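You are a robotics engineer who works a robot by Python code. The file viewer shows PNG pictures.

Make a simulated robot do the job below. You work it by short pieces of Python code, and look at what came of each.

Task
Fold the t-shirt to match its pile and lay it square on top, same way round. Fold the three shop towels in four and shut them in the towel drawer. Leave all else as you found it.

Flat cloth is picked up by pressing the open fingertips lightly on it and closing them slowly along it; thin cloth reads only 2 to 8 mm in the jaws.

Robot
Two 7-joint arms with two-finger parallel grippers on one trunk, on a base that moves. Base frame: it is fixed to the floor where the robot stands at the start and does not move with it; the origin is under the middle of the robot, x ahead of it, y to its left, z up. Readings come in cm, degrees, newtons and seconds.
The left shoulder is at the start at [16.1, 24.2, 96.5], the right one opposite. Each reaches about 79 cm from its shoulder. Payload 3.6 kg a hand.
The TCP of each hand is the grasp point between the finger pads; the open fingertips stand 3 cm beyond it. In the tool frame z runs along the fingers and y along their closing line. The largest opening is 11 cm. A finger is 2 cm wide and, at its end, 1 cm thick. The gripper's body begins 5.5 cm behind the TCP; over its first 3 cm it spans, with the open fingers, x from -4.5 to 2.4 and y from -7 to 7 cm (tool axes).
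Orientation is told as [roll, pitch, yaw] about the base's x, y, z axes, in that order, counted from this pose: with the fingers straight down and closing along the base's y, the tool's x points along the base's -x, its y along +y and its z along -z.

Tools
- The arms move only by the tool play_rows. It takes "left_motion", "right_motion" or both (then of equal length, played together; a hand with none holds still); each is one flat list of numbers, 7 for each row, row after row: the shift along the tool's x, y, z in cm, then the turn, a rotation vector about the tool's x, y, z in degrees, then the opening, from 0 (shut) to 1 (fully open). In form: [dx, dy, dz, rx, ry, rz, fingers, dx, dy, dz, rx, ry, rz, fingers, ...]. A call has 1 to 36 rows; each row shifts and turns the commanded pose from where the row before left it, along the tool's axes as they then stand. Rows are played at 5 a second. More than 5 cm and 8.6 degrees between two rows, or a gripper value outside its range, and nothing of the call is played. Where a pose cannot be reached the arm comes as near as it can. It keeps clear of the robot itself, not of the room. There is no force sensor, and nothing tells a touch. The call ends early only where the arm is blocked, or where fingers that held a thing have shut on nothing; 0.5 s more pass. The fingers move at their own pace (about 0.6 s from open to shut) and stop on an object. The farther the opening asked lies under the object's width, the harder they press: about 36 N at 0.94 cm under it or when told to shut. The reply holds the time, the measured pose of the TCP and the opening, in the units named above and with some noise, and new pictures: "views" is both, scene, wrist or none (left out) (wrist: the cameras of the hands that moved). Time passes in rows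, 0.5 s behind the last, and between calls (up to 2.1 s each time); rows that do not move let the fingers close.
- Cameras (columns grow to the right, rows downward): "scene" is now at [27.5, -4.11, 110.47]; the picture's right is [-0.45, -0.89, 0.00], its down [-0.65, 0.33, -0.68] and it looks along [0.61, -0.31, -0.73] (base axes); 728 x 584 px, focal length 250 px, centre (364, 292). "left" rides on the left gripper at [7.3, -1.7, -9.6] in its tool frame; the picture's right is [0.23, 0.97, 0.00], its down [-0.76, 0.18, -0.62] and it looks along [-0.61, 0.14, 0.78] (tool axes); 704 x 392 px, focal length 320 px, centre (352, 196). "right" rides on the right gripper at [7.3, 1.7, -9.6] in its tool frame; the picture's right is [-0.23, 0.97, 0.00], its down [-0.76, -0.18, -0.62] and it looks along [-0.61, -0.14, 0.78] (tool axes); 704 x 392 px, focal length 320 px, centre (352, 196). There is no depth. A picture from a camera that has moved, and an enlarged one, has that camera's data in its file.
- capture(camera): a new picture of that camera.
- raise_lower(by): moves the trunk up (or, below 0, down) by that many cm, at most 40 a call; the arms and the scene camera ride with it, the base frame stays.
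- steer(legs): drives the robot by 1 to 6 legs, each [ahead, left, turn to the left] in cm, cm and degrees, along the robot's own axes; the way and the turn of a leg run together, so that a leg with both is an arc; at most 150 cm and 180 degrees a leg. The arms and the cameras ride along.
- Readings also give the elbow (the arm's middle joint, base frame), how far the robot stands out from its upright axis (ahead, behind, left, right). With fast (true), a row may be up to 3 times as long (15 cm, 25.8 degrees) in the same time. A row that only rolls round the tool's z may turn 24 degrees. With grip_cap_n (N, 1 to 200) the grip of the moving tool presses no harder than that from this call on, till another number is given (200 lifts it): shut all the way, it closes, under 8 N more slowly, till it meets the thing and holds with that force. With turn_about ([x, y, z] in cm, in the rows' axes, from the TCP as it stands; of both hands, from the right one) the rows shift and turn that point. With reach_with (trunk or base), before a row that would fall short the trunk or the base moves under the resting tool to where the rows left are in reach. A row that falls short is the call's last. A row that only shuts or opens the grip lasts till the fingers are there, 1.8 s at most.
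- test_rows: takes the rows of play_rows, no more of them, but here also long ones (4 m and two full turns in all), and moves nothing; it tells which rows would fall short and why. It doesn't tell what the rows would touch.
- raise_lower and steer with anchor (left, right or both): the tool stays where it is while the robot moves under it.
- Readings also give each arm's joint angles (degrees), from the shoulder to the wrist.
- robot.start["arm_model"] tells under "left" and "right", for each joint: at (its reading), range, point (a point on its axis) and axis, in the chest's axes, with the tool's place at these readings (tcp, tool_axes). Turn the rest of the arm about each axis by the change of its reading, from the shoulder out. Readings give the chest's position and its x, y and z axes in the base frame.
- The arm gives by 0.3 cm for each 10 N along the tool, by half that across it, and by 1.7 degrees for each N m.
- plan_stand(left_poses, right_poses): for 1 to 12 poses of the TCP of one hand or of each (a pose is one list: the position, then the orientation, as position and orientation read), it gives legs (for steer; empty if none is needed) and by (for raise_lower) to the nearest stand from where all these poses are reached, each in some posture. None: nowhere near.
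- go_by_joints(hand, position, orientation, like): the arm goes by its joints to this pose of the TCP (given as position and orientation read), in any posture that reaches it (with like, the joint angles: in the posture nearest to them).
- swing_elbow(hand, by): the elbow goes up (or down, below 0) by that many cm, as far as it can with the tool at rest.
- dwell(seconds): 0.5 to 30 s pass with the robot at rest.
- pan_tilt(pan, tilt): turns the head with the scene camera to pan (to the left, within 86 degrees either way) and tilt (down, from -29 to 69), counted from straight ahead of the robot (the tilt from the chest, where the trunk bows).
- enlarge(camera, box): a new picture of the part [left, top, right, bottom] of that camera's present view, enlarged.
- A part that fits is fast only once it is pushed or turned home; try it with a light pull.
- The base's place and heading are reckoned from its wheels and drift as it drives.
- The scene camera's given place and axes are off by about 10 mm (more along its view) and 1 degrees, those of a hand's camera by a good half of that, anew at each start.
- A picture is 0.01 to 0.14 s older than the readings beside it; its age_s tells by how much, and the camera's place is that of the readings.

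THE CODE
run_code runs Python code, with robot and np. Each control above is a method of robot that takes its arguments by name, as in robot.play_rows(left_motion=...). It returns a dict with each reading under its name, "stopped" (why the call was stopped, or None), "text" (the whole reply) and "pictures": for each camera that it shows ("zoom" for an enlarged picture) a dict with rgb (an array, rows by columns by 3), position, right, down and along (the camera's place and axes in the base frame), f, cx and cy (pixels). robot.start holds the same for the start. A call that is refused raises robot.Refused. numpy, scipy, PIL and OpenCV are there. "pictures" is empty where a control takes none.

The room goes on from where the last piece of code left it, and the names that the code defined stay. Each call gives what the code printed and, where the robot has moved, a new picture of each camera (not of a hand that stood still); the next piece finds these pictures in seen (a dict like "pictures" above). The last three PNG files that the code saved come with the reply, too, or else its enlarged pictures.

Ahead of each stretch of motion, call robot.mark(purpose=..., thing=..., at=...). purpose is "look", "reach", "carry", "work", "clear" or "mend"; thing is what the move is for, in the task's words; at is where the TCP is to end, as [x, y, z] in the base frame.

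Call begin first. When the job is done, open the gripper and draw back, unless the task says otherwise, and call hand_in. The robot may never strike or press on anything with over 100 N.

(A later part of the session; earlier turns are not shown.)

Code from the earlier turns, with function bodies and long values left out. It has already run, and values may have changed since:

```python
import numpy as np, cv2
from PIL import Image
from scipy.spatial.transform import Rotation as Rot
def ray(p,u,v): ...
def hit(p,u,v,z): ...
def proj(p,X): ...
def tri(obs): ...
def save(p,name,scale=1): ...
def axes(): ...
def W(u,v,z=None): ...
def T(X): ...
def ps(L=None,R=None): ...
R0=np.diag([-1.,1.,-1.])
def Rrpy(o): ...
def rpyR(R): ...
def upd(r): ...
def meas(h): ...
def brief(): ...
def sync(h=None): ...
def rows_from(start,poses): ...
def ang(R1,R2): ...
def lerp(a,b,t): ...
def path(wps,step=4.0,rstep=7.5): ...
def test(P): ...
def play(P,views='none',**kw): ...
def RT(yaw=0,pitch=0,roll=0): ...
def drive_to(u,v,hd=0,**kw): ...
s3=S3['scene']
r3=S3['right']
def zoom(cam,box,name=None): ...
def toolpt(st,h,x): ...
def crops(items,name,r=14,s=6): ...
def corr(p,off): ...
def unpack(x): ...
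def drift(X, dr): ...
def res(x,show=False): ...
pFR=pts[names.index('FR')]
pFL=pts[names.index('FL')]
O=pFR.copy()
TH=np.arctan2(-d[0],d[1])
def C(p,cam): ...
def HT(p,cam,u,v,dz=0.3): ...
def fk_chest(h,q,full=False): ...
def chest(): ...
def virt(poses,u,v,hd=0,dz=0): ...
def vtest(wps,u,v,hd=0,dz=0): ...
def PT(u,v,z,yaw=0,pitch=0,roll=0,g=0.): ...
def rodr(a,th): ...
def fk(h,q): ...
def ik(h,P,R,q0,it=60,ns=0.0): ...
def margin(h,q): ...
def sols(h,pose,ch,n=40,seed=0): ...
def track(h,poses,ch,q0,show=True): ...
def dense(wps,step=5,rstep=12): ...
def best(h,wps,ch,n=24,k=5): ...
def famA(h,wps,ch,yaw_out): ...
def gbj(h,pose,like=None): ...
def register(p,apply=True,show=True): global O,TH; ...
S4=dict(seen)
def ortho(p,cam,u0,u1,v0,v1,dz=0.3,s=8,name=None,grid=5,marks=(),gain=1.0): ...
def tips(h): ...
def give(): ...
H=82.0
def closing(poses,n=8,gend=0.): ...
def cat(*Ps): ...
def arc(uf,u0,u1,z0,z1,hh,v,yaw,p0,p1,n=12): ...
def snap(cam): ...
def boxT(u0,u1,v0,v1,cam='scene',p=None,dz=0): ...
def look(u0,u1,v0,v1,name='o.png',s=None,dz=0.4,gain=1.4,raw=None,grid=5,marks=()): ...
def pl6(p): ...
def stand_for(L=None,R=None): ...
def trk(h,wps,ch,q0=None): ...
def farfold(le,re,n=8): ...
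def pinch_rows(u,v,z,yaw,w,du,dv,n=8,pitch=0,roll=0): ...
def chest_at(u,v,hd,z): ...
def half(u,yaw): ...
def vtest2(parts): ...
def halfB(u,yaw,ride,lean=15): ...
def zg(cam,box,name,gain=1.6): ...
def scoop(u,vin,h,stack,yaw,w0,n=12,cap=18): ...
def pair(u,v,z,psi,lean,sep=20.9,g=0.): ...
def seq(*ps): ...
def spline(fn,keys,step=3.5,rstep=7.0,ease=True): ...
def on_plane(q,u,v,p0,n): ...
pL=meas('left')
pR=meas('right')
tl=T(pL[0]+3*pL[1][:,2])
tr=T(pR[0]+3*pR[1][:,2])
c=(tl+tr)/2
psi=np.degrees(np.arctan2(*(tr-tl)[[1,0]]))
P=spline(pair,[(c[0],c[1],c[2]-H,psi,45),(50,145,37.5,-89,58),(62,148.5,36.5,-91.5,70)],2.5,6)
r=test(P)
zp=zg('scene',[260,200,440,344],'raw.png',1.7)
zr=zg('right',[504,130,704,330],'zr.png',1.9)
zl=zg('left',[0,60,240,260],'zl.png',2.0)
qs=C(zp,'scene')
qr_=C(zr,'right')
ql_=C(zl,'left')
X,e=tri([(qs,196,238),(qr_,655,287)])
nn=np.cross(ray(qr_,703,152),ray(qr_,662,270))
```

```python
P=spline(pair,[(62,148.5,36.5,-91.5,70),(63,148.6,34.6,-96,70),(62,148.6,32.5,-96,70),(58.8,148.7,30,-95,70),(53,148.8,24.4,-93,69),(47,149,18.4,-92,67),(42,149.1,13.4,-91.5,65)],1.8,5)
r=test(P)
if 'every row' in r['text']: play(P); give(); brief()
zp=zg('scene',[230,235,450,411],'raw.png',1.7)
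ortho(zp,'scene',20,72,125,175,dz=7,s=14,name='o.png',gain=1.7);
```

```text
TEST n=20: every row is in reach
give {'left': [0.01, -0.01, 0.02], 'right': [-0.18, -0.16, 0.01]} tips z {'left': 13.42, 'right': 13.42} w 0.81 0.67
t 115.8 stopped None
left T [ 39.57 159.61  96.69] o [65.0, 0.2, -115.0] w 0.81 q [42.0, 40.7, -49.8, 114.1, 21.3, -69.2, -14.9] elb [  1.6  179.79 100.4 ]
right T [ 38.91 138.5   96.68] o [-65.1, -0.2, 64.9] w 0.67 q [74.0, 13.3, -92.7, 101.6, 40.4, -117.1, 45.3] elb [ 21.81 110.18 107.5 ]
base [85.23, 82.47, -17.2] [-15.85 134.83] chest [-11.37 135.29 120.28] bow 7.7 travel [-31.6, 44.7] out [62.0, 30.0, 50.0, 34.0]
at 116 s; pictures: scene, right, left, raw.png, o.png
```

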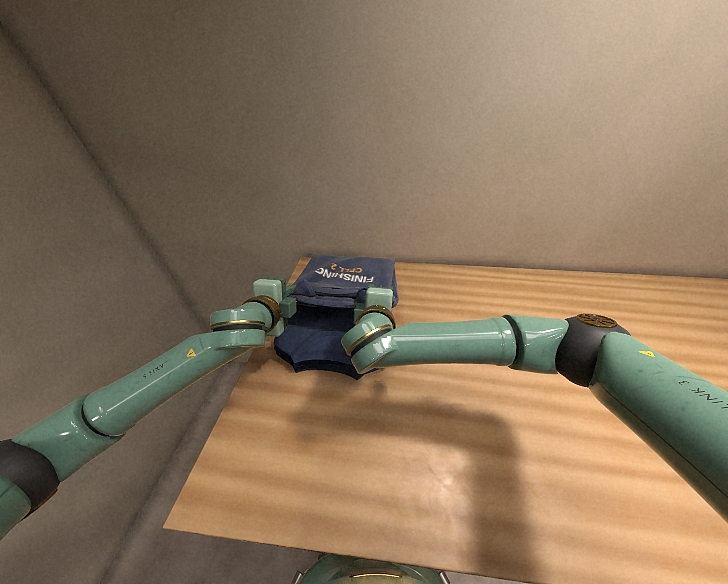

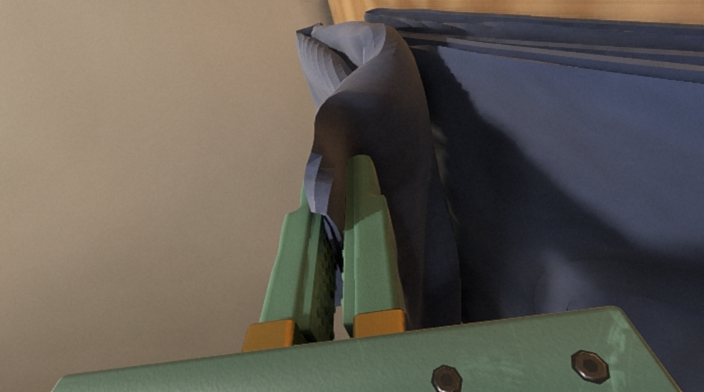

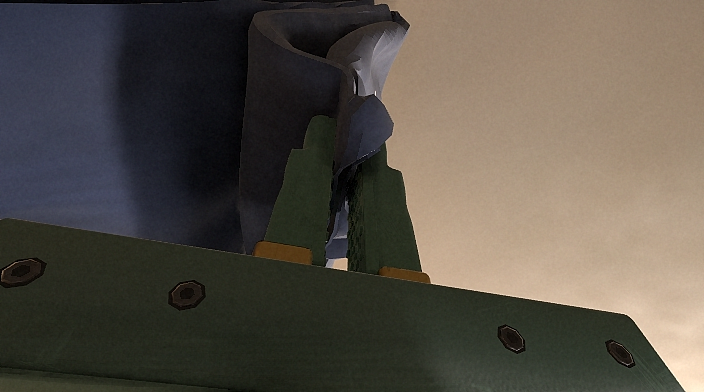

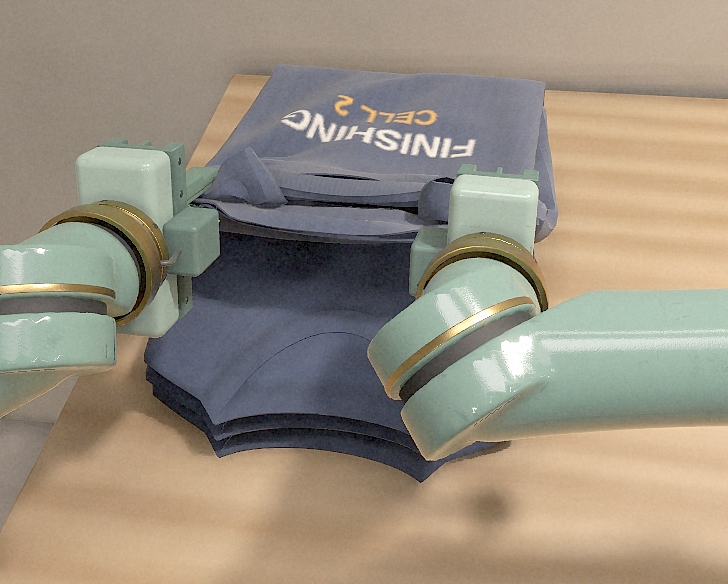

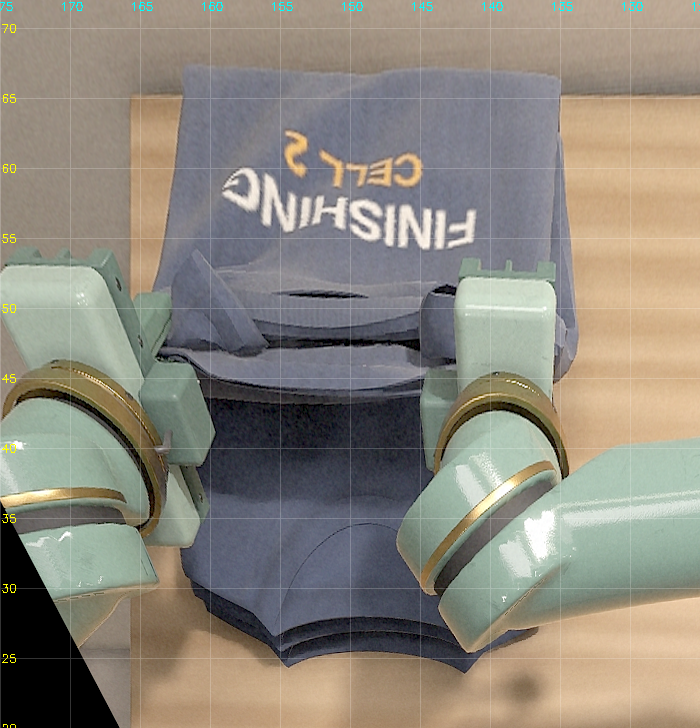

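```python
zr=zg('right',[260,0,500,134],'zr.png',1.9); zl=zg('left',[220,0,460,134],'zl.png',2.0)
qs=C(zp,'scene')
X,e=tri([(qs,545,81),(C(seen['right'],'right'),297,33)]); print('far right',T(X),e)
X,e=tri([(qs,275,66),(C(seen['left'],'left'),409,25)]); print('far left',T(X),e)
X,e=tri([(qs,557,225),(C(seen['right'],'right'),388,27)]); print('sag right',T(X),e)
for cam in ('left','right'):
    print(cam,[proj(C(seen[cam],cam),W(u,162 if cam=='left' else 135.5,H+z)).round(0) for u,z in ((62.5,5.5),(62.5,8),(62.5,11),(55,5.5),(48,5.5))])
```

```text
far right [ 65.03 135.44  89.95] [np.float64(4.2883217270678005), np.float64(4.625335011099993)]
far left [ 63.48 160.7   91.38] [np.float64(0.5258493038506501), np.float64(0.5503656189100178)]
sag right [ 45.34 134.03  90.25] [np.float64(2.4202554003646948), np.float64(4.115460212869248)]
left [array([371.,  -3.]), array([397.,   5.]), array([429.,  16.]), array([332.,   1.]), array([273.,   8.])]
right [array([325.,  23.]), array([301.,  32.]), array([271.,  43.]), array([358.,  27.]), array([408.,  33.])]
at 116 s; pictures: zr.png, zl.png
```

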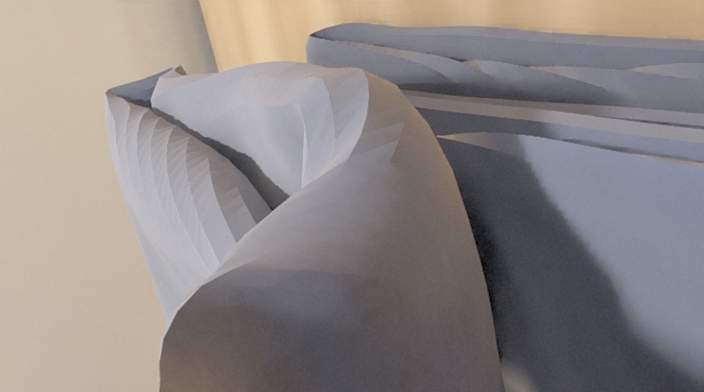

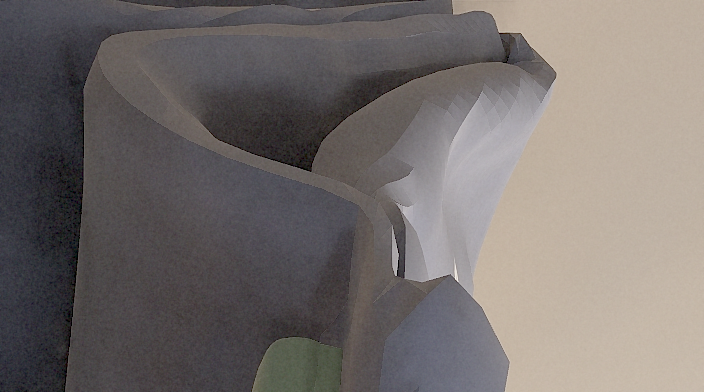

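```python
P=spline(pair,[(42,149.1,13.4,-91.5,65),(38.3,149.2,10.5,-92,64),(35.8,149.2,8.0,-92,63)],1.5,5)
r=test(P)
if 'every row' in r['text']: play(P); give(); brief()
zp=zg('scene',[230,235,450,411],'raw.png',1.7)
zr=zg('right',[230,0,590,200],'zr.png',1.9); zl=zg('left',[140,0,500,200],'zl.png',2.0)
```

```text
TEST n=7: every row is in reach
give {'left': [-0.1, 0.01, 0.05], 'right': [-0.16, -0.12, -0.01]} tips z {'left': 8.05, 'right': 8.0} w 0.81 0.67
t 117.9 stopped None
left T [ 33.4  159.71  91.41] o [63.0, -0.1, -115.5] w 0.81 q [30.1, 45.3, -50.4, 120.5, 11.9, -66.8, -9.6] elb [ -3.66 181.12  99.11]
right T [ 32.67 138.68  91.35] o [-63.3, 0.1, 64.7] w 0.67 q [64.2, 11.9, -95.3, 105.3, 37.6, -126.1, 52.8] elb [ 19.11 110.66 102.8 ]
base [85.23, 82.47, -17.2] [-15.85 134.83] chest [-11.44 135.29 120.4 ] bow 7.6 travel [-31.6, 44.7] out [56.0, 30.0, 52.0, 33.0]
at 118 s; pictures: scene, right, left, raw.png, zr.png, zl.png
```

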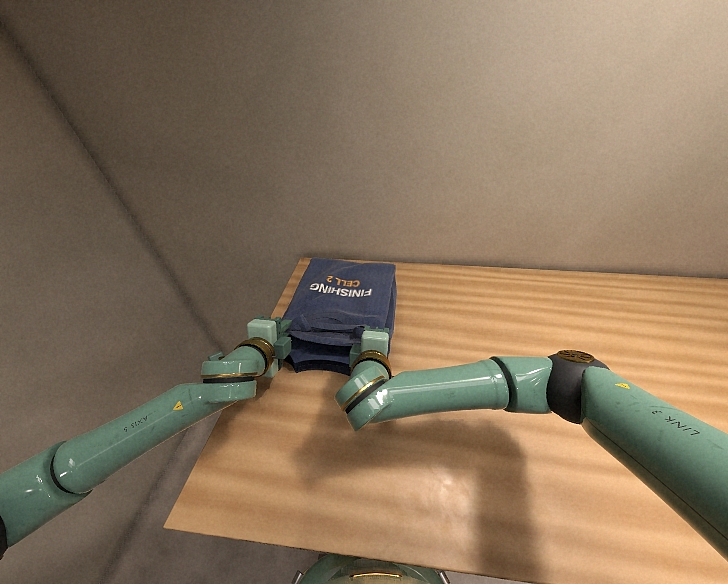

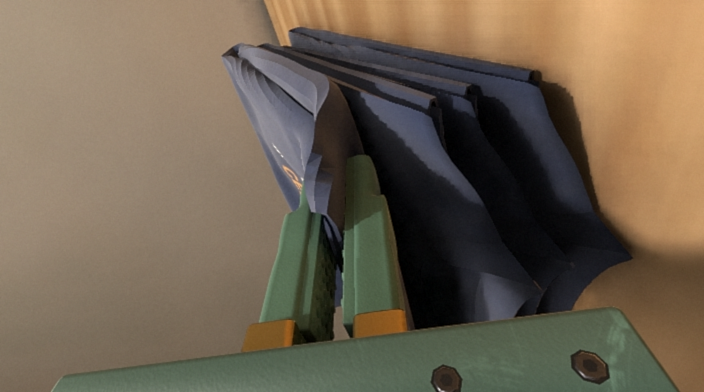

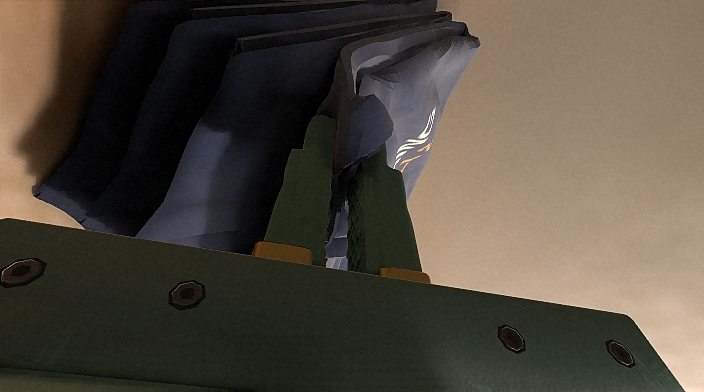

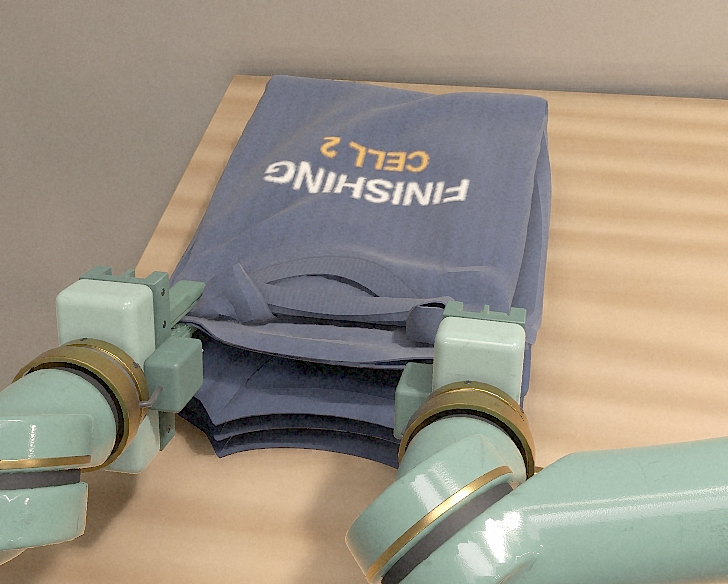

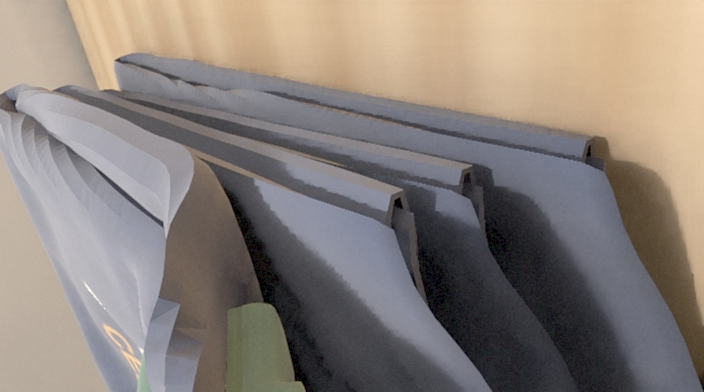

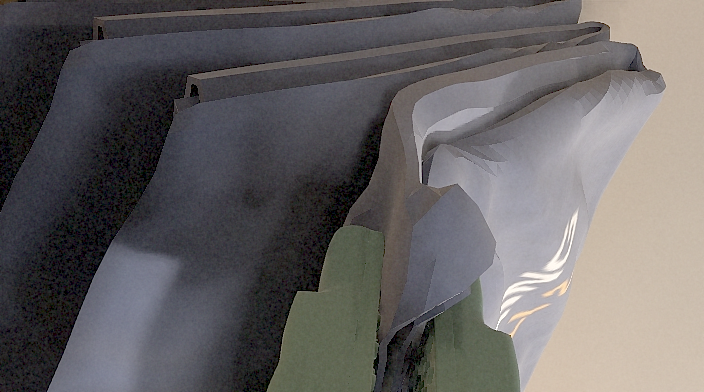

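```python
qs=C(zp,'scene'); qR=C(seen['right'],'right'); qL=C(seen['left'],'left')
for n,a,q2,b in (('far right',(547,98),qR,(222,56)),('far left',(270,76),qL,(479,41)),('mid right',(540,335),qR,(328,78))):
    X,e=tri([(qs,*a),(q2,*b)]); print(n,T(X),np.round(e,1))
ortho(zp,'scene',20,72,125,175,dz=8,s=14,name='o.png',gain=1.7);
```

```text
far right [ 60.68 135.32  91.26] [4.9 5.2]
far left [ 61.79 160.62  91.33] [2.5 2.7]
mid right [ 35.76 134.73  89.17] [3.  5.6]
at 118 s; pictures: o.png
```

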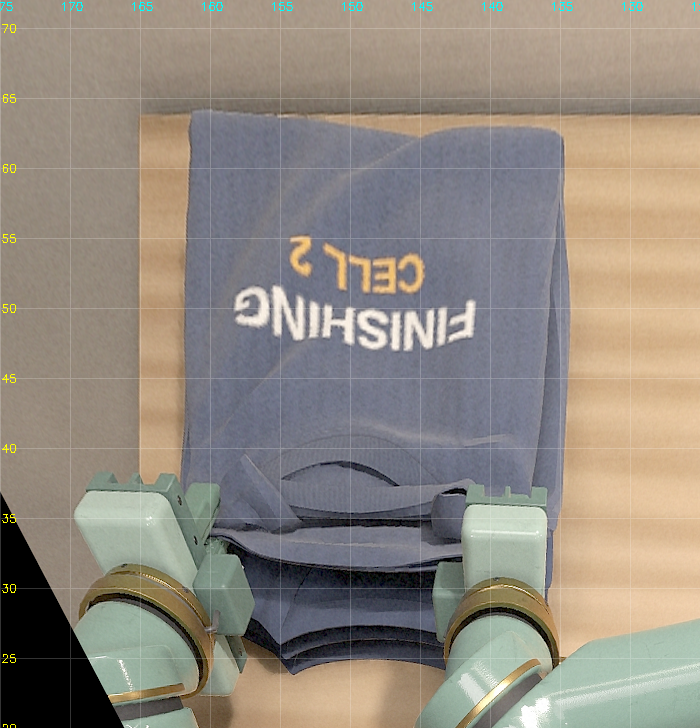

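```python
robot.mark(purpose='clear',thing='folded t-shirt on its pile',at=list(PT(26,149,16)[0]))
def pg(u,v,z,psi,lean,w): return pair(u,v,z,psi,lean,g=w/11)
P=cat(seq(pg(35.8,149.2,7.4,-92,63,0),pg(35.9,149.2,7.8,-92,63,1.7),pg(36.1,149.2,8.3,-92,63,2.8),pg(36.0,149.2,8.3,-92,63,2.8)),
      spline(pg,[(36,149.2,8.3,-92,63,2.8),(32,149.2,8.5,-92,58,2.8),(28,149.2,8.8,-92,50,2.8),(25.5,149.2,12,-92,42,3.2),(25,149.2,17,-92,35,4)],1.6,5))
r=test(P)
if 'every row' in r['text']: play(P); give(); brief()
zp=zg('scene',[230,235,450,411],'raw.png',1.7)
```

```text
TEST n=16: right hand would fall short: row 14, 15, 16 (row 14: the arm would meet the robot's body; short by 1.6 cm and 2.0 degrees; another posture of the arm reaches the last pose; with reach_with the robot looks for a place from which the rows are in reach)
at 118 s; pictures: scene, raw.png
```

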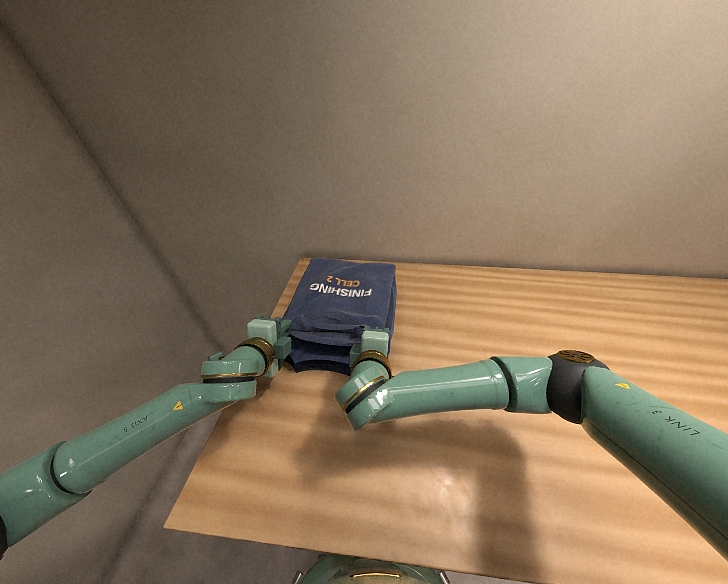

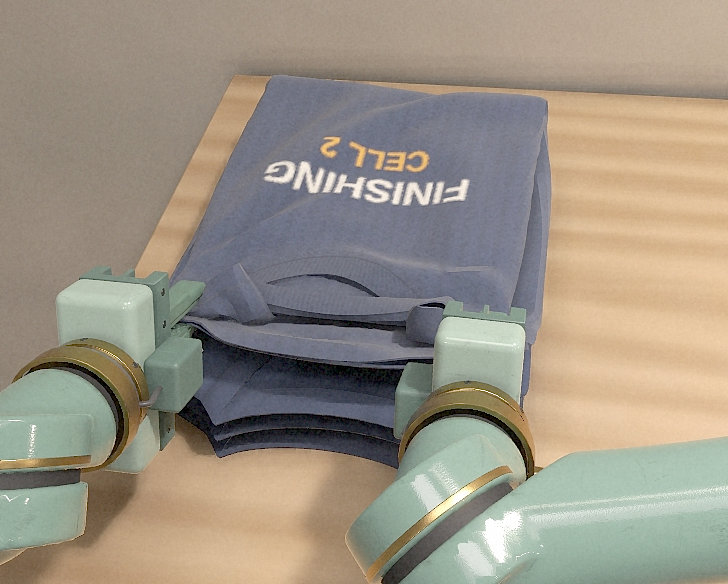

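```python
head=seq(pg(35.8,149.2,7.4,-92,63,0),pg(35.9,149.2,7.8,-92,63,1.7),pg(36.1,149.2,8.3,-92,63,2.8),pg(36.0,149.2,8.3,-92,63,2.8))
for keys in ([(36,149.2,8.3,-92,63,2.8),(32,149.2,8.5,-92,56,2.8),(28,149.2,8.8,-92,42,2.8),(25.5,149.2,11,-92,26,3.2),(24.5,149.2,16,-92,14,4)],
             [(36,149.2,8.3,-92,63,2.8),(32,149.2,8.5,-92,52,2.8),(28,149.2,8.6,-92,32,2.8),(25.5,149.2,10,-92,14,3.2),(24.5,149.2,16,-92,3,4)]):
    P=cat(head,spline(pg,keys,1.6,5)); r=test(P)
    if 'every row' in r['text']:
        play(P); give(); brief(); break
zp=zg('scene',[230,235,450,411],'raw.png',1.7)
```

```text
TEST n=17: every row is in reach
give {'left': [-0.07, -0.07, -0.02], 'right': [-0.16, -0.16, -0.09]} tips z {'left': 15.98, 'right': 15.91} w 3.97 3.89
t 122.4 stopped None
left T [ 24.1  159.57 100.89] o [13.9, 0.0, -115.5] w 3.97 q [66.0, 48.1, -54.4, 128.1, 114.8, -131.3, 17.4] elb [  5.59 183.15 109.62]
right T [ 23.33 138.57 100.82] o [-14.0, -0.2, 64.8] w 3.89 q [81.4, 12.0, -76.2, 114.7, 119.6, -140.6, 67.5] elb [ 23.42 111.   112.  ]
base [85.23, 82.47, -17.2] [-15.85 134.83] chest [-11.4  135.29 120.3 ] bow 7.7 travel [-31.6, 44.7] out [47.0, 30.0, 53.0, 34.0]
at 122 s; pictures: scene, right, left, raw.png
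```

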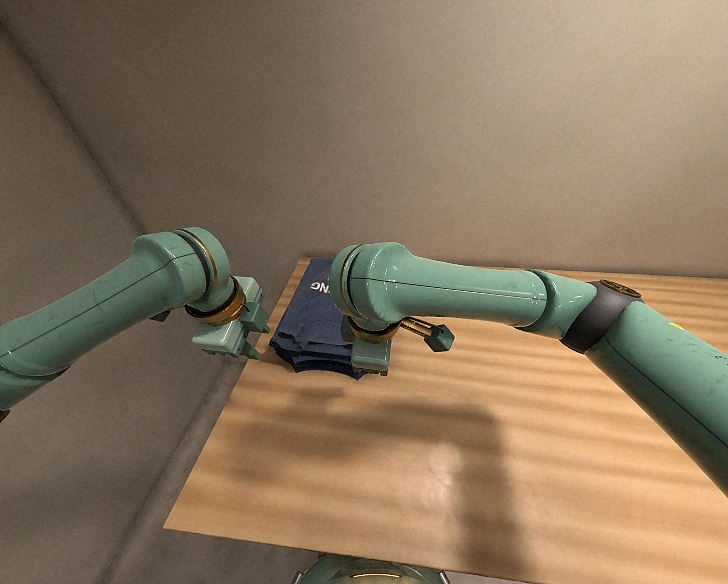

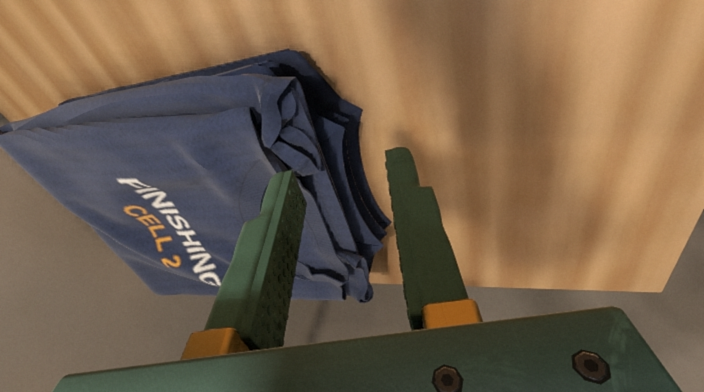

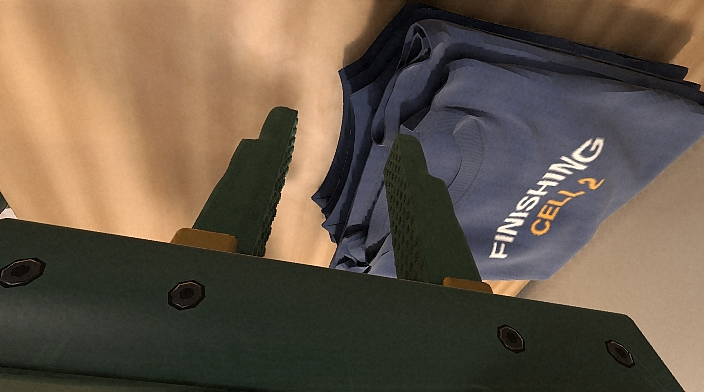

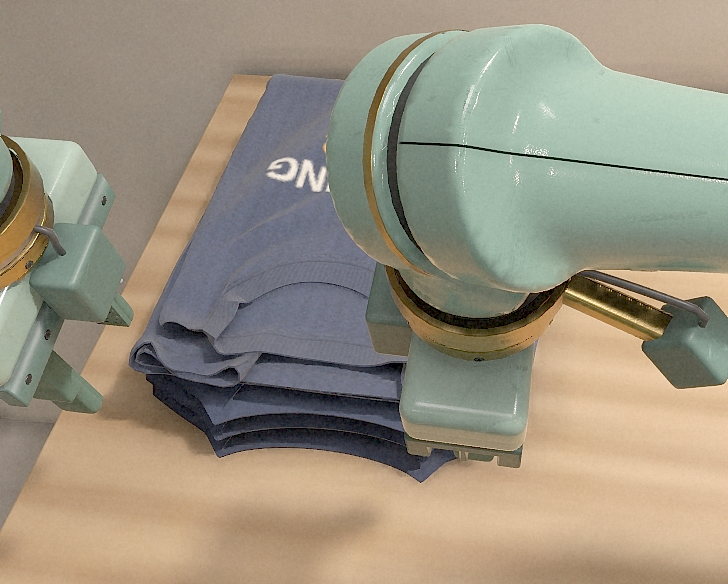

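```python
zr=zg('right',[120,30,440,330],'zr.png',1.9); zl=zg('left',[300,0,620,290],'zl.png',1.9)
robot.mark(purpose='clear',thing='folded t-shirt on its pile',at=list(PT(22,103,18)[0]))
P=path({'right':[PT(22,103,18,70,0,g=5/11)]},4.5)
r=test(P)
if 'every row' in r['text']: play(P)
zp=zg('scene',[240,240,430,392],'raw.png',1.7)
ortho(zp,'scene',20,72,125,175,dz=7.5,s=14,name='o.png',gain=1.7);
```

```text
TEST n=8: every row is in reach
at 124 s; pictures: scene, right, zl.png, raw.png, o.png
```

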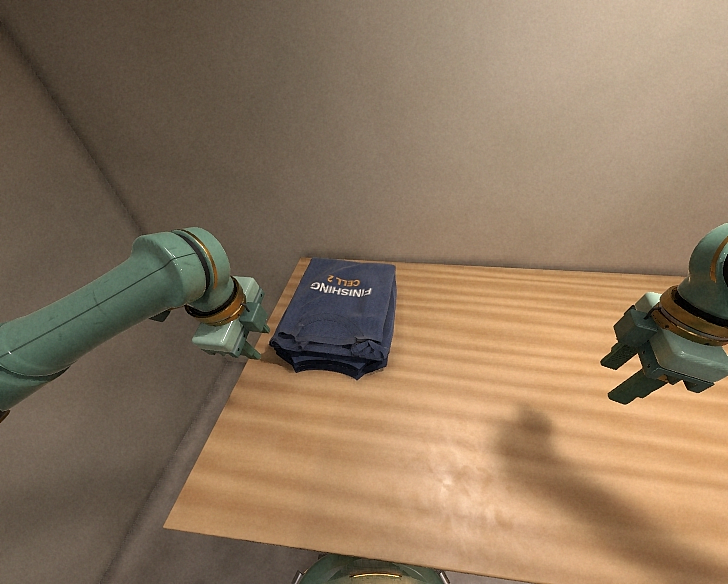

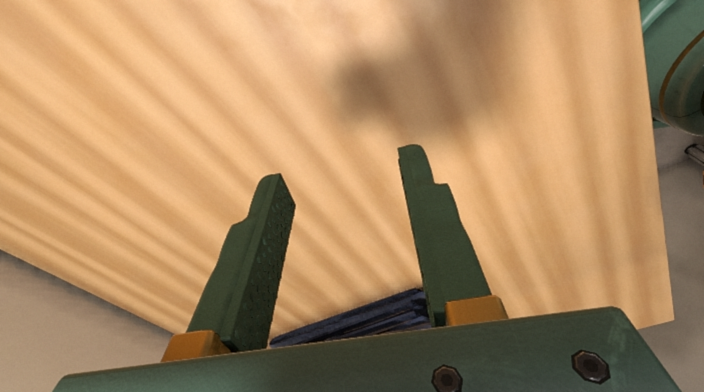

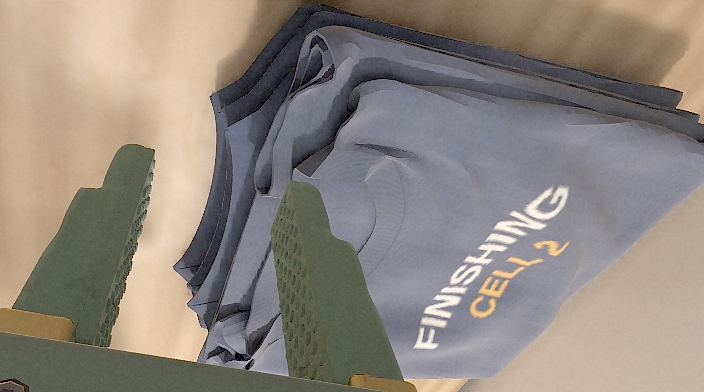

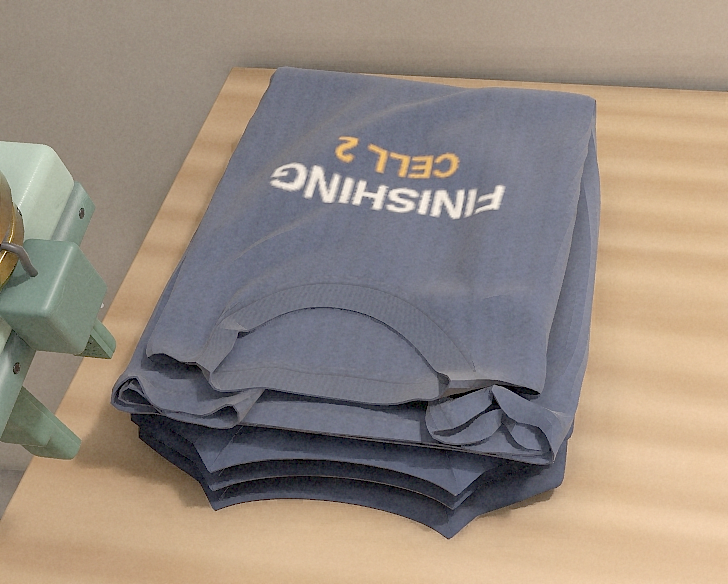

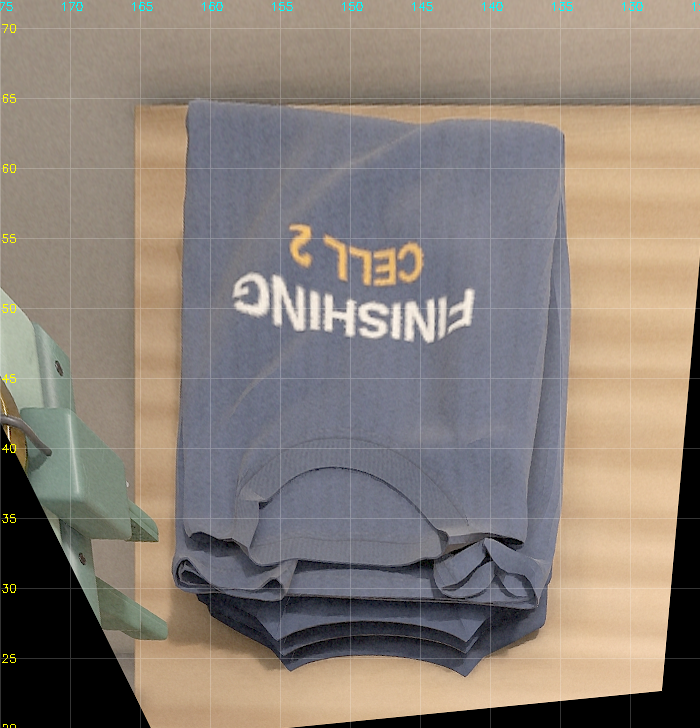

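```python
robot.mark(purpose='reach',thing='shop towels',at=list(PT(14,22,18)[0]))
r=drive_to(-28,58,-8); print(r['stopped'])
s=snap('scene'); register(s); brief()
```

```text
None
reg [0.3  1.68 0.34] {'F': (55, -0.01), 'B': (53, -0.03), 'R': (47, -0.01)}
t 130.1 stopped None
left T [ 16.53  70.62 100.92] o [13.9, 0.0, -129.6] w 3.97 q [65.9, 48.1, -54.4, 128.1, 114.7, -131.3, 17.4] elb [  4.58  98.17 109.61]
right T [  0.21  16.22 102.95] o [-0.2, 0.0, 32.6] w 4.96 q [60.8, 82.4, -46.7, 131.5, 132.5, -121.3, 25.1] elb [-23.88   0.62 117.92]
base [42.95, 16.85, -31.4] [-29.04  56.52] chest [-23.93  55.98 120.31] bow 7.7 travel [-31.6, 44.7] out [47.0, 31.0, 53.0, 62.0]
at 130 s; pictures: scene, right, left
```

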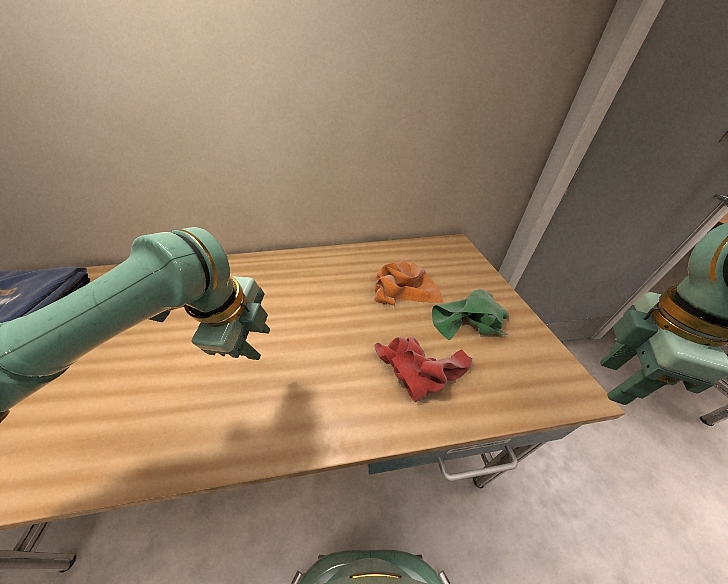

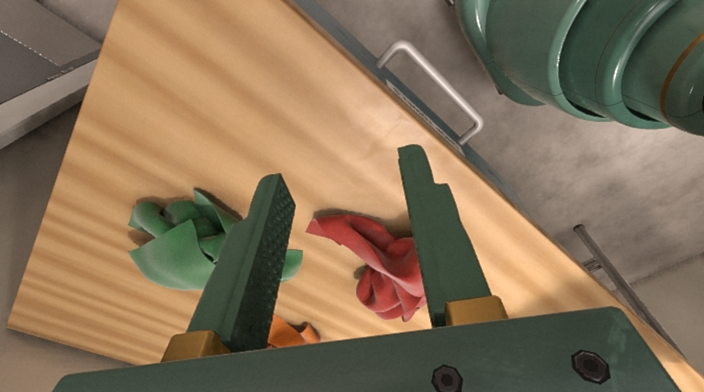

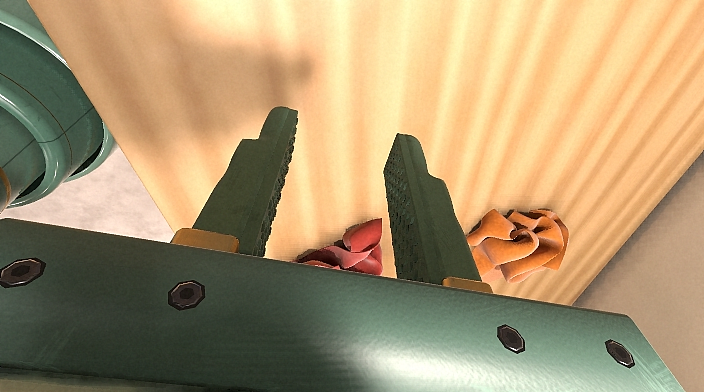

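```python
zr_s=zg('scene',[362,318,484,416],'a.png',1.3)
zg_s=zg('scene',[365,245,515,365],'b.png',1.3)
zr_r=zg('right',[110,170,450,359],'c.png',1.3)
```

```text
at 130 s; pictures: a.png, b.png, c.png
```

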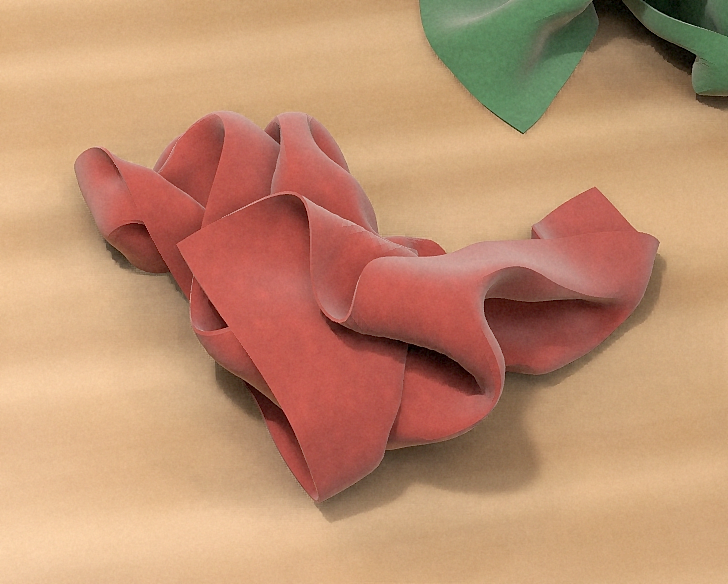

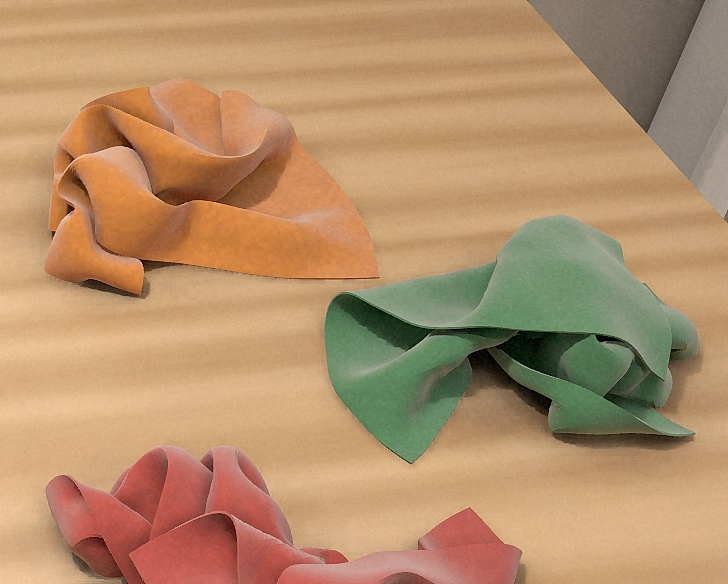

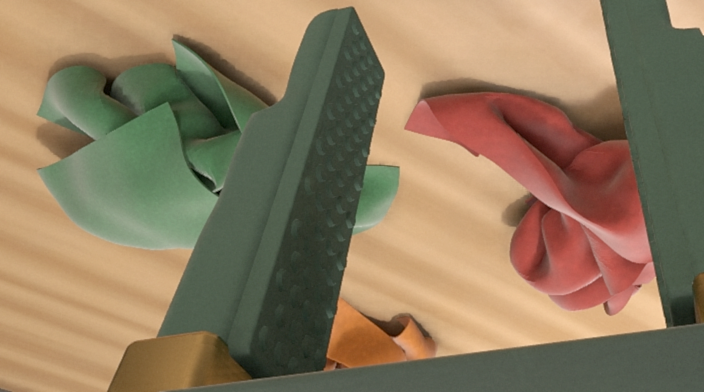

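```python
def tab(p,cam,frame=None):
    o,th=frame or (O,TH); q=C(p,cam); Rz=Rot.from_euler('z',-th).as_matrix(); r=dict(q)
    r['position']=Rz@(q['position']-[o[0],o[1],H])
    for k in('right','down','along'): r[k]=Rz@q[k]
    return r
cur=(O.copy(),TH)
O=pFR.copy(); d=pFL-pFR; TH=np.arctan2(-d[0],d[1]); register(s3); F3=(O.copy(),TH); register(S4['scene']); F4=(O.copy(),TH)
O,TH=cur[0].copy(),cur[1]
VW={'r3':tab(r3,'right',F3),'s3':tab(s3,'scene',F3),'r4':tab(S4['right'],'right',F4),'s4':tab(S4['scene'],'scene',F4),'a':tab(zr_s,'scene'),'b':tab(zg_s,'scene'),'c':tab(zr_r,'right'),'l':tab(seen['left'],'left')}
def crop(p,box,s,name=None,gain=1.3):
    l,t,r_,b=box; im=cv2.resize(np.ascontiguousarray(p['rgb'][t:b,l:r_]),None,fx=s,fy=s,interpolation=cv2.INTER_CUBIC); im=(255*(im/255.)**(1/gain)).astype(np.uint8)
    q=dict(p); q['rgb']=im; q['f']=p['f']*s; q['cx']=(p['cx']-l)*s; q['cy']=(p['cy']-t)*s
    if name: Image.fromarray(im).save(name)
    return q
VW['r3z']=crop(VW['r3'],(90,0,330,270),4,'r3z.png'); VW['r4z']=crop(VW['r4'],(200,0,450,240),4,'r4z.png')
def tr(*obs):
    X,e=tri([(VW[k] if isinstance(k,str) else k,u,v) for k,u,v in obs]); print(X.round(2),np.round(e,1)); return X
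tr(('a',595,187),('c',404,129));
```

```text
reg [-0.27  0.88  0.04] {'F': (66, 0.0), 'B': (78, 0.02), 'R': (27, 0.3), 'L': (23, -0.88)}
reg [0.07 0.31 0.17] {'F': (65, 0.0), 'B': (74, 0.03), 'R': (44, 0.06), 'L': (10, -0.77)}
[19.91 26.14  0.33] [2.4 1.6]
at 130 s; pictures: r3z.png, r4z.png
```

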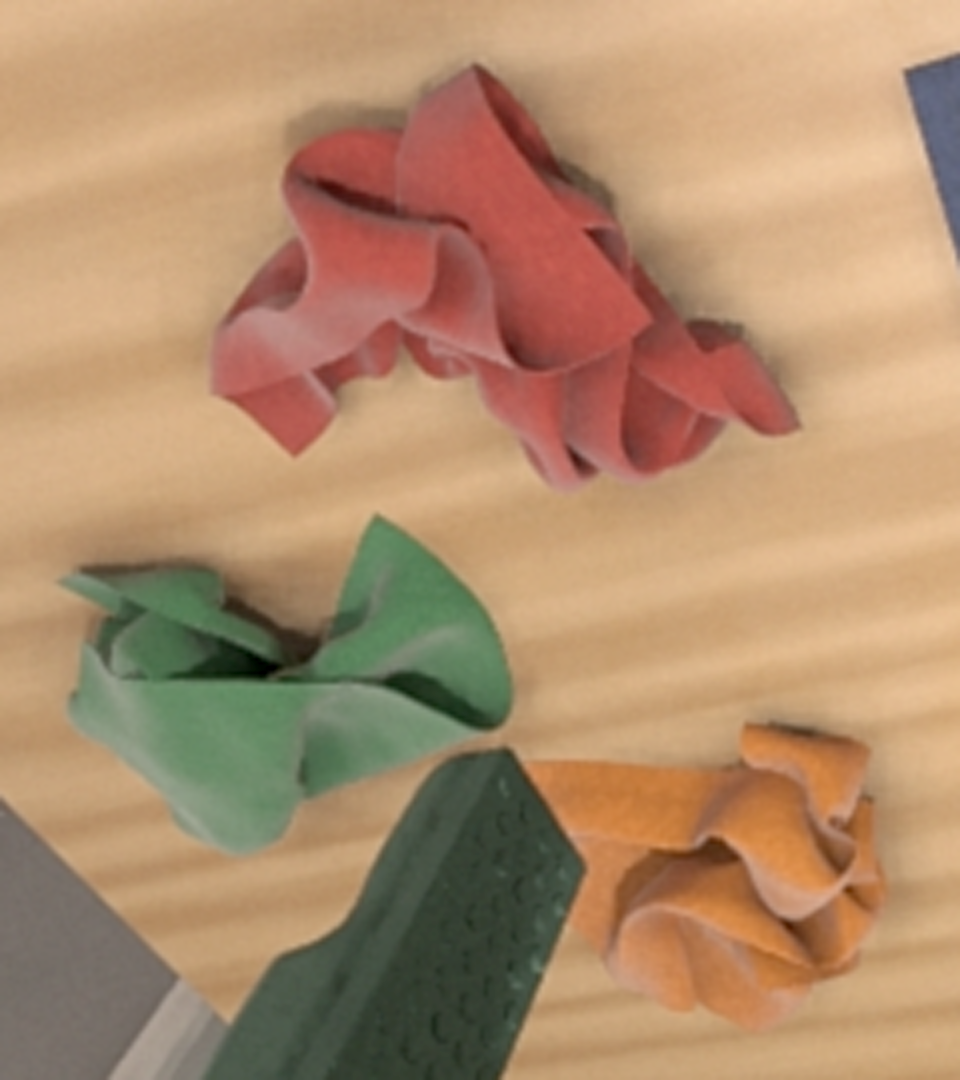

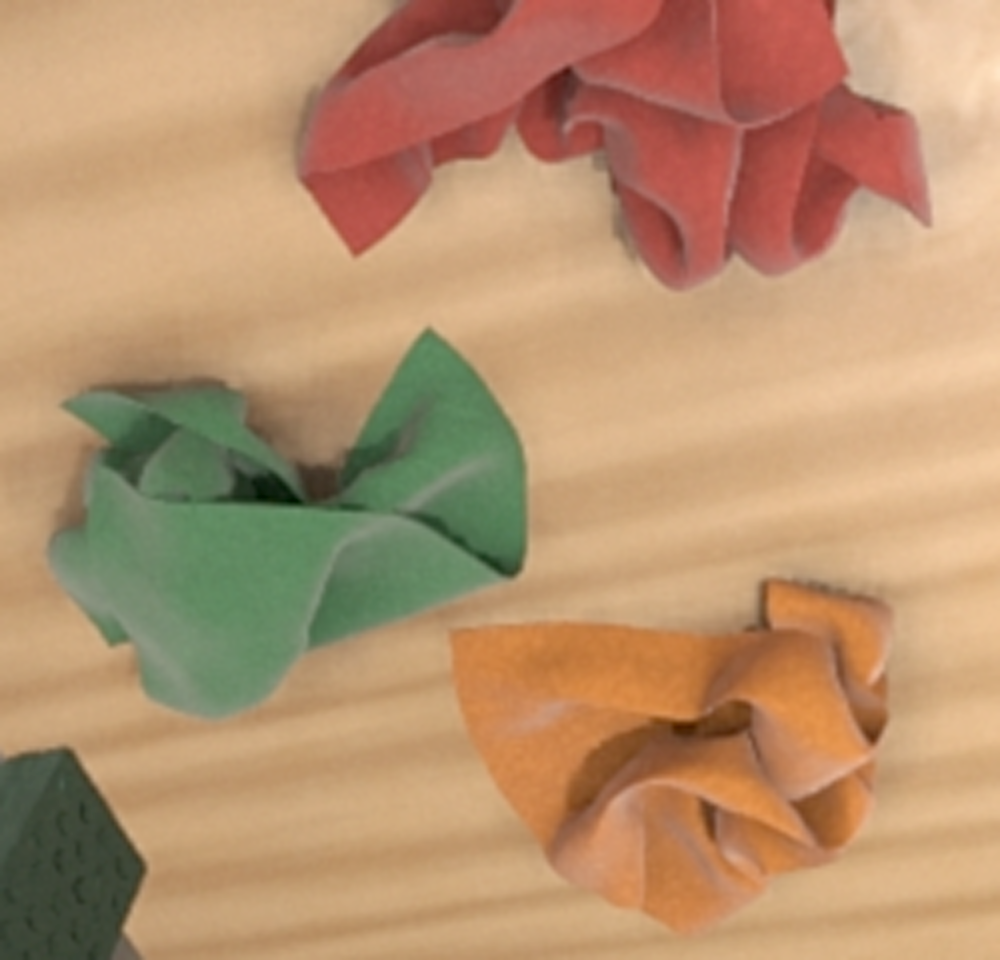

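```python
print('red A'); rA=tr(('a',178,245),('r3z',651,321),('r4z',848,74))
print('red B'); rB=tr(('a',595,187),('r3z',295,457),('r4z',356,257),('c',404,129))
print('A edge crest'); tr(('a',290,193),('r3z',535,373),('r4z',740,127))
print('A other edge end'); tr(('a',318,501),('r3z',476,64))
print('B fold tip'); tr(('a',658,243),('r3z',213,390),('r4z',302,175))
print('B left bend'); tr(('a',533,228),('r3z',336,410),('r4z',431,178))
print('left tip'); tr(('a',88,150),('r3z',800,428),('r4z',930,225))
print('green 1'); gA=tr(('b',412,463),('r3z',378,514),('r4z',428,327))
print('green 2'); gB=tr(('b',665,378),('c',168,103),('r3z',84,645),('r4z',92,460))
print('green 3'); tr(('b',694,434),('c',173,37),('r3z',57,582),('r4z',63,405))
print('green 4'); tr(('c',38,113),('r4z',110,646))
print('green crest'); tr(('b',345,293),('r3z',495,728),('r4z',512,575))
print('orange 1'); oA=tr(('b',378,277),('r4z',451,631))
print('orange 2'); tr(('b',141,294),('r4z',765,580),('r3z',745,725))
```

```text
red A
[17.78 44.76  3.67] [2.7 2.6 0.3]
red B
[20.09 26.08  0.2 ] [4.5 3.6 5.  2. ]
A edge crest
[17.85 40.77  6.13] [3.3 0.9 4.1]
A other edge end
[ 8.77 41.57  0.5 ] [3.6 3.6]
B fold tip
[16.72 25.06  0.64] [1.8 1.6 3.8]
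B left bend
[18.26 29.66  0.75] [ 4.7 10.1  6.4]
left tip
[24.1  47.4   1.28] [8.7 8.6 2.3]
green 1
[23.69 27.48 -0.72] [0.7 1.2 0.8]
green 2
[24.43 13.76  3.13] [3.  3.4 9.1 8.4]
green 3
[22.6  12.18  0.37] [4.6 2.4 2.9 4.1]
green 4
[33.77  8.54  0.44] [3.5 3.7]
green crest
[34.23 28.03  1.82] [4.3 4.2 2.3]
orange 1
[37.63 23.88 -0.63] [0.1 0.1]
orange 2
[38.52 38.91 -0.53] [1.8 1.  2. ]
at 130 s; pictures: none, as the robot has not moved
```

```python
robot.mark(purpose='reach',thing='red shop towel, corner',at=list(PT(18.7,26.7,6)[0]))
P=path({'right':[PT(19.6,26.3,6.5,67,g=3.8/11)]},4)
r=test(P)
if 'every row' in r['text']: play(P)
zr=zg('right',[190,30,510,208],'zr.png',1.4)
ortho(snap('right'),'right',10,30,16,36,dz=0.2,s=30,name='o.png',gain=1.4,grid=2,marks=tips('right'));
```

```text
TEST n=7: every row is in reach
at 132 s; pictures: scene, right, zr.png, o.png
```

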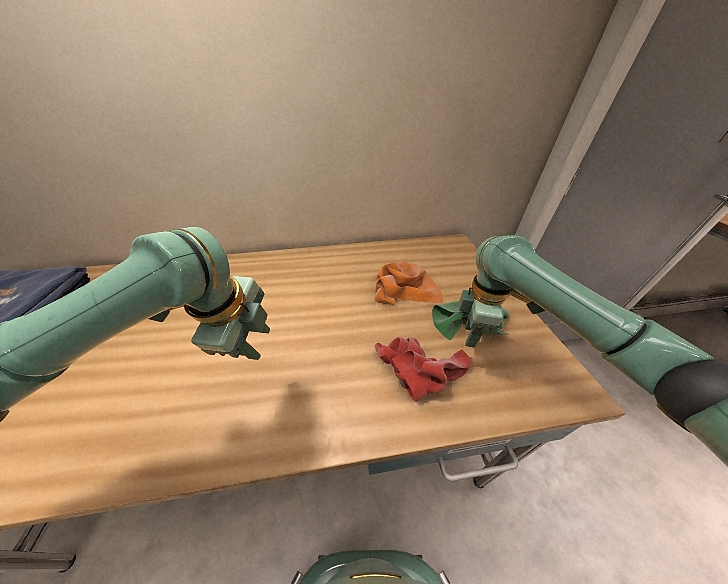

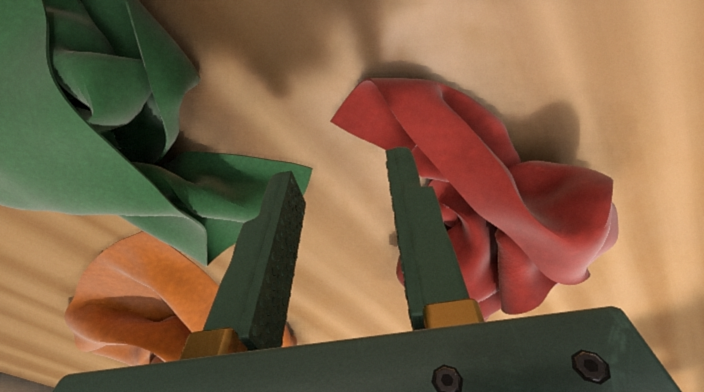

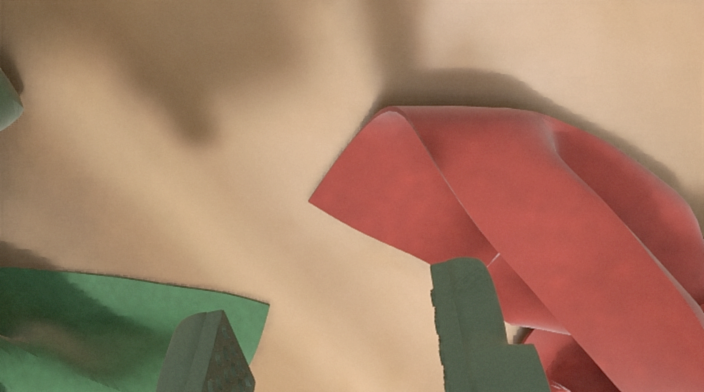

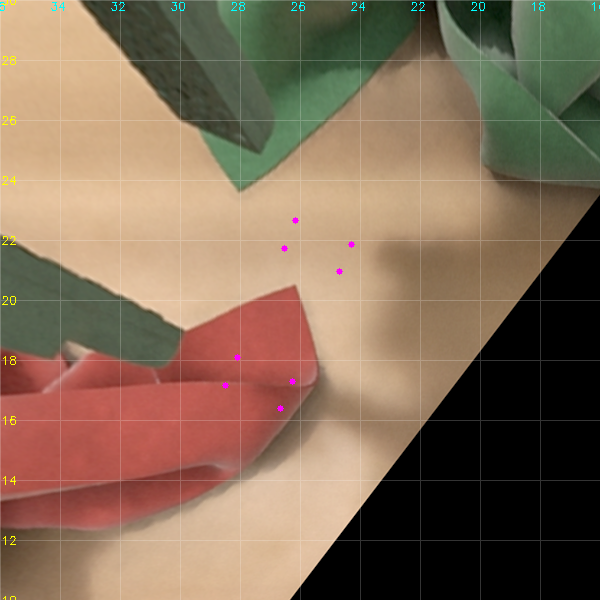

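```python
def PA(pt,z,alpha,yaw,lean=0,g=0.,side=0):
    """fingertips' centre at pt; wrist leans by 'lean' toward direction alpha (deg from +u)"""
    a=np.radians(alpha); Rz=Rot.from_euler('z',TH).as_matrix()
    R=Rz@Rot.from_rotvec(np.radians(lean)*np.array([-np.sin(a),np.cos(a),0])).as_matrix()@Rot.from_rotvec(np.radians(side)*np.array([np.cos(a),np.sin(a),0])).as_matrix()@Rot.from_euler('z',yaw,degrees=True).as_matrix()@R0
    return (W(pt[0],pt[1],H+z)-3*R[:,2],R,g)
TZ={'left':0.03,'right':0.13}
def edge_pinch(h,pin,alpha,yaw,w0,stack,n=8,press=0.28,cap=14,tz=None,side=0):
    d=np.array([np.cos(np.radians(alpha)),np.sin(np.radians(alpha))]); out=[]; tz=TZ[h] if tz is None else tz
    for i in range(n+1):
        w=w0*(1-i/n); th=min(cap,np.degrees(np.arcsin(min(1,stack/(w+0.7))))); ww=max(w,0.5)
        out.append(PA(np.array(pin)+d*ww/2*np.cos(np.radians(th)),tz+stack-ww/2*np.sin(np.radians(th))-press+abs(np.sin(np.radians(side))),alpha,yaw,th,g=w/11,side=side))
    return out+[out[-1]]
def up(p,dz,g=None): return (p[0]+[0,0,dz],p[1],p[2] if g is None else g)
EP=edge_pinch('right',(18.2,28.9),-60,30,4.2,0.13)
print(T(EP[0][0]+3*EP[0][1][:,2]),T(EP[-1][0]+3*EP[-1][1][:,2]))
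P=path({'right':[up(EP[0],3.0),up(EP[0],0.9),EP[0]]},[2,1.2,.5])
r=test(P)
if 'every row' in r['text']: play(P); give()
zr=zg('right',[190,50,510,228],'zr.png',1.5)
```

```text
[19.25 27.08 81.92] [18.32 28.69 81.93]
TEST n=9: every row is in reach
give {'left': [0.0, 0.08, 0.03], 'right': [0.02, 0.04, 0.19]} tips z {'left': 16.04, 'right': 0.11} w 3.97 4.26
at 134 s; pictures: scene, right, zr.png
```

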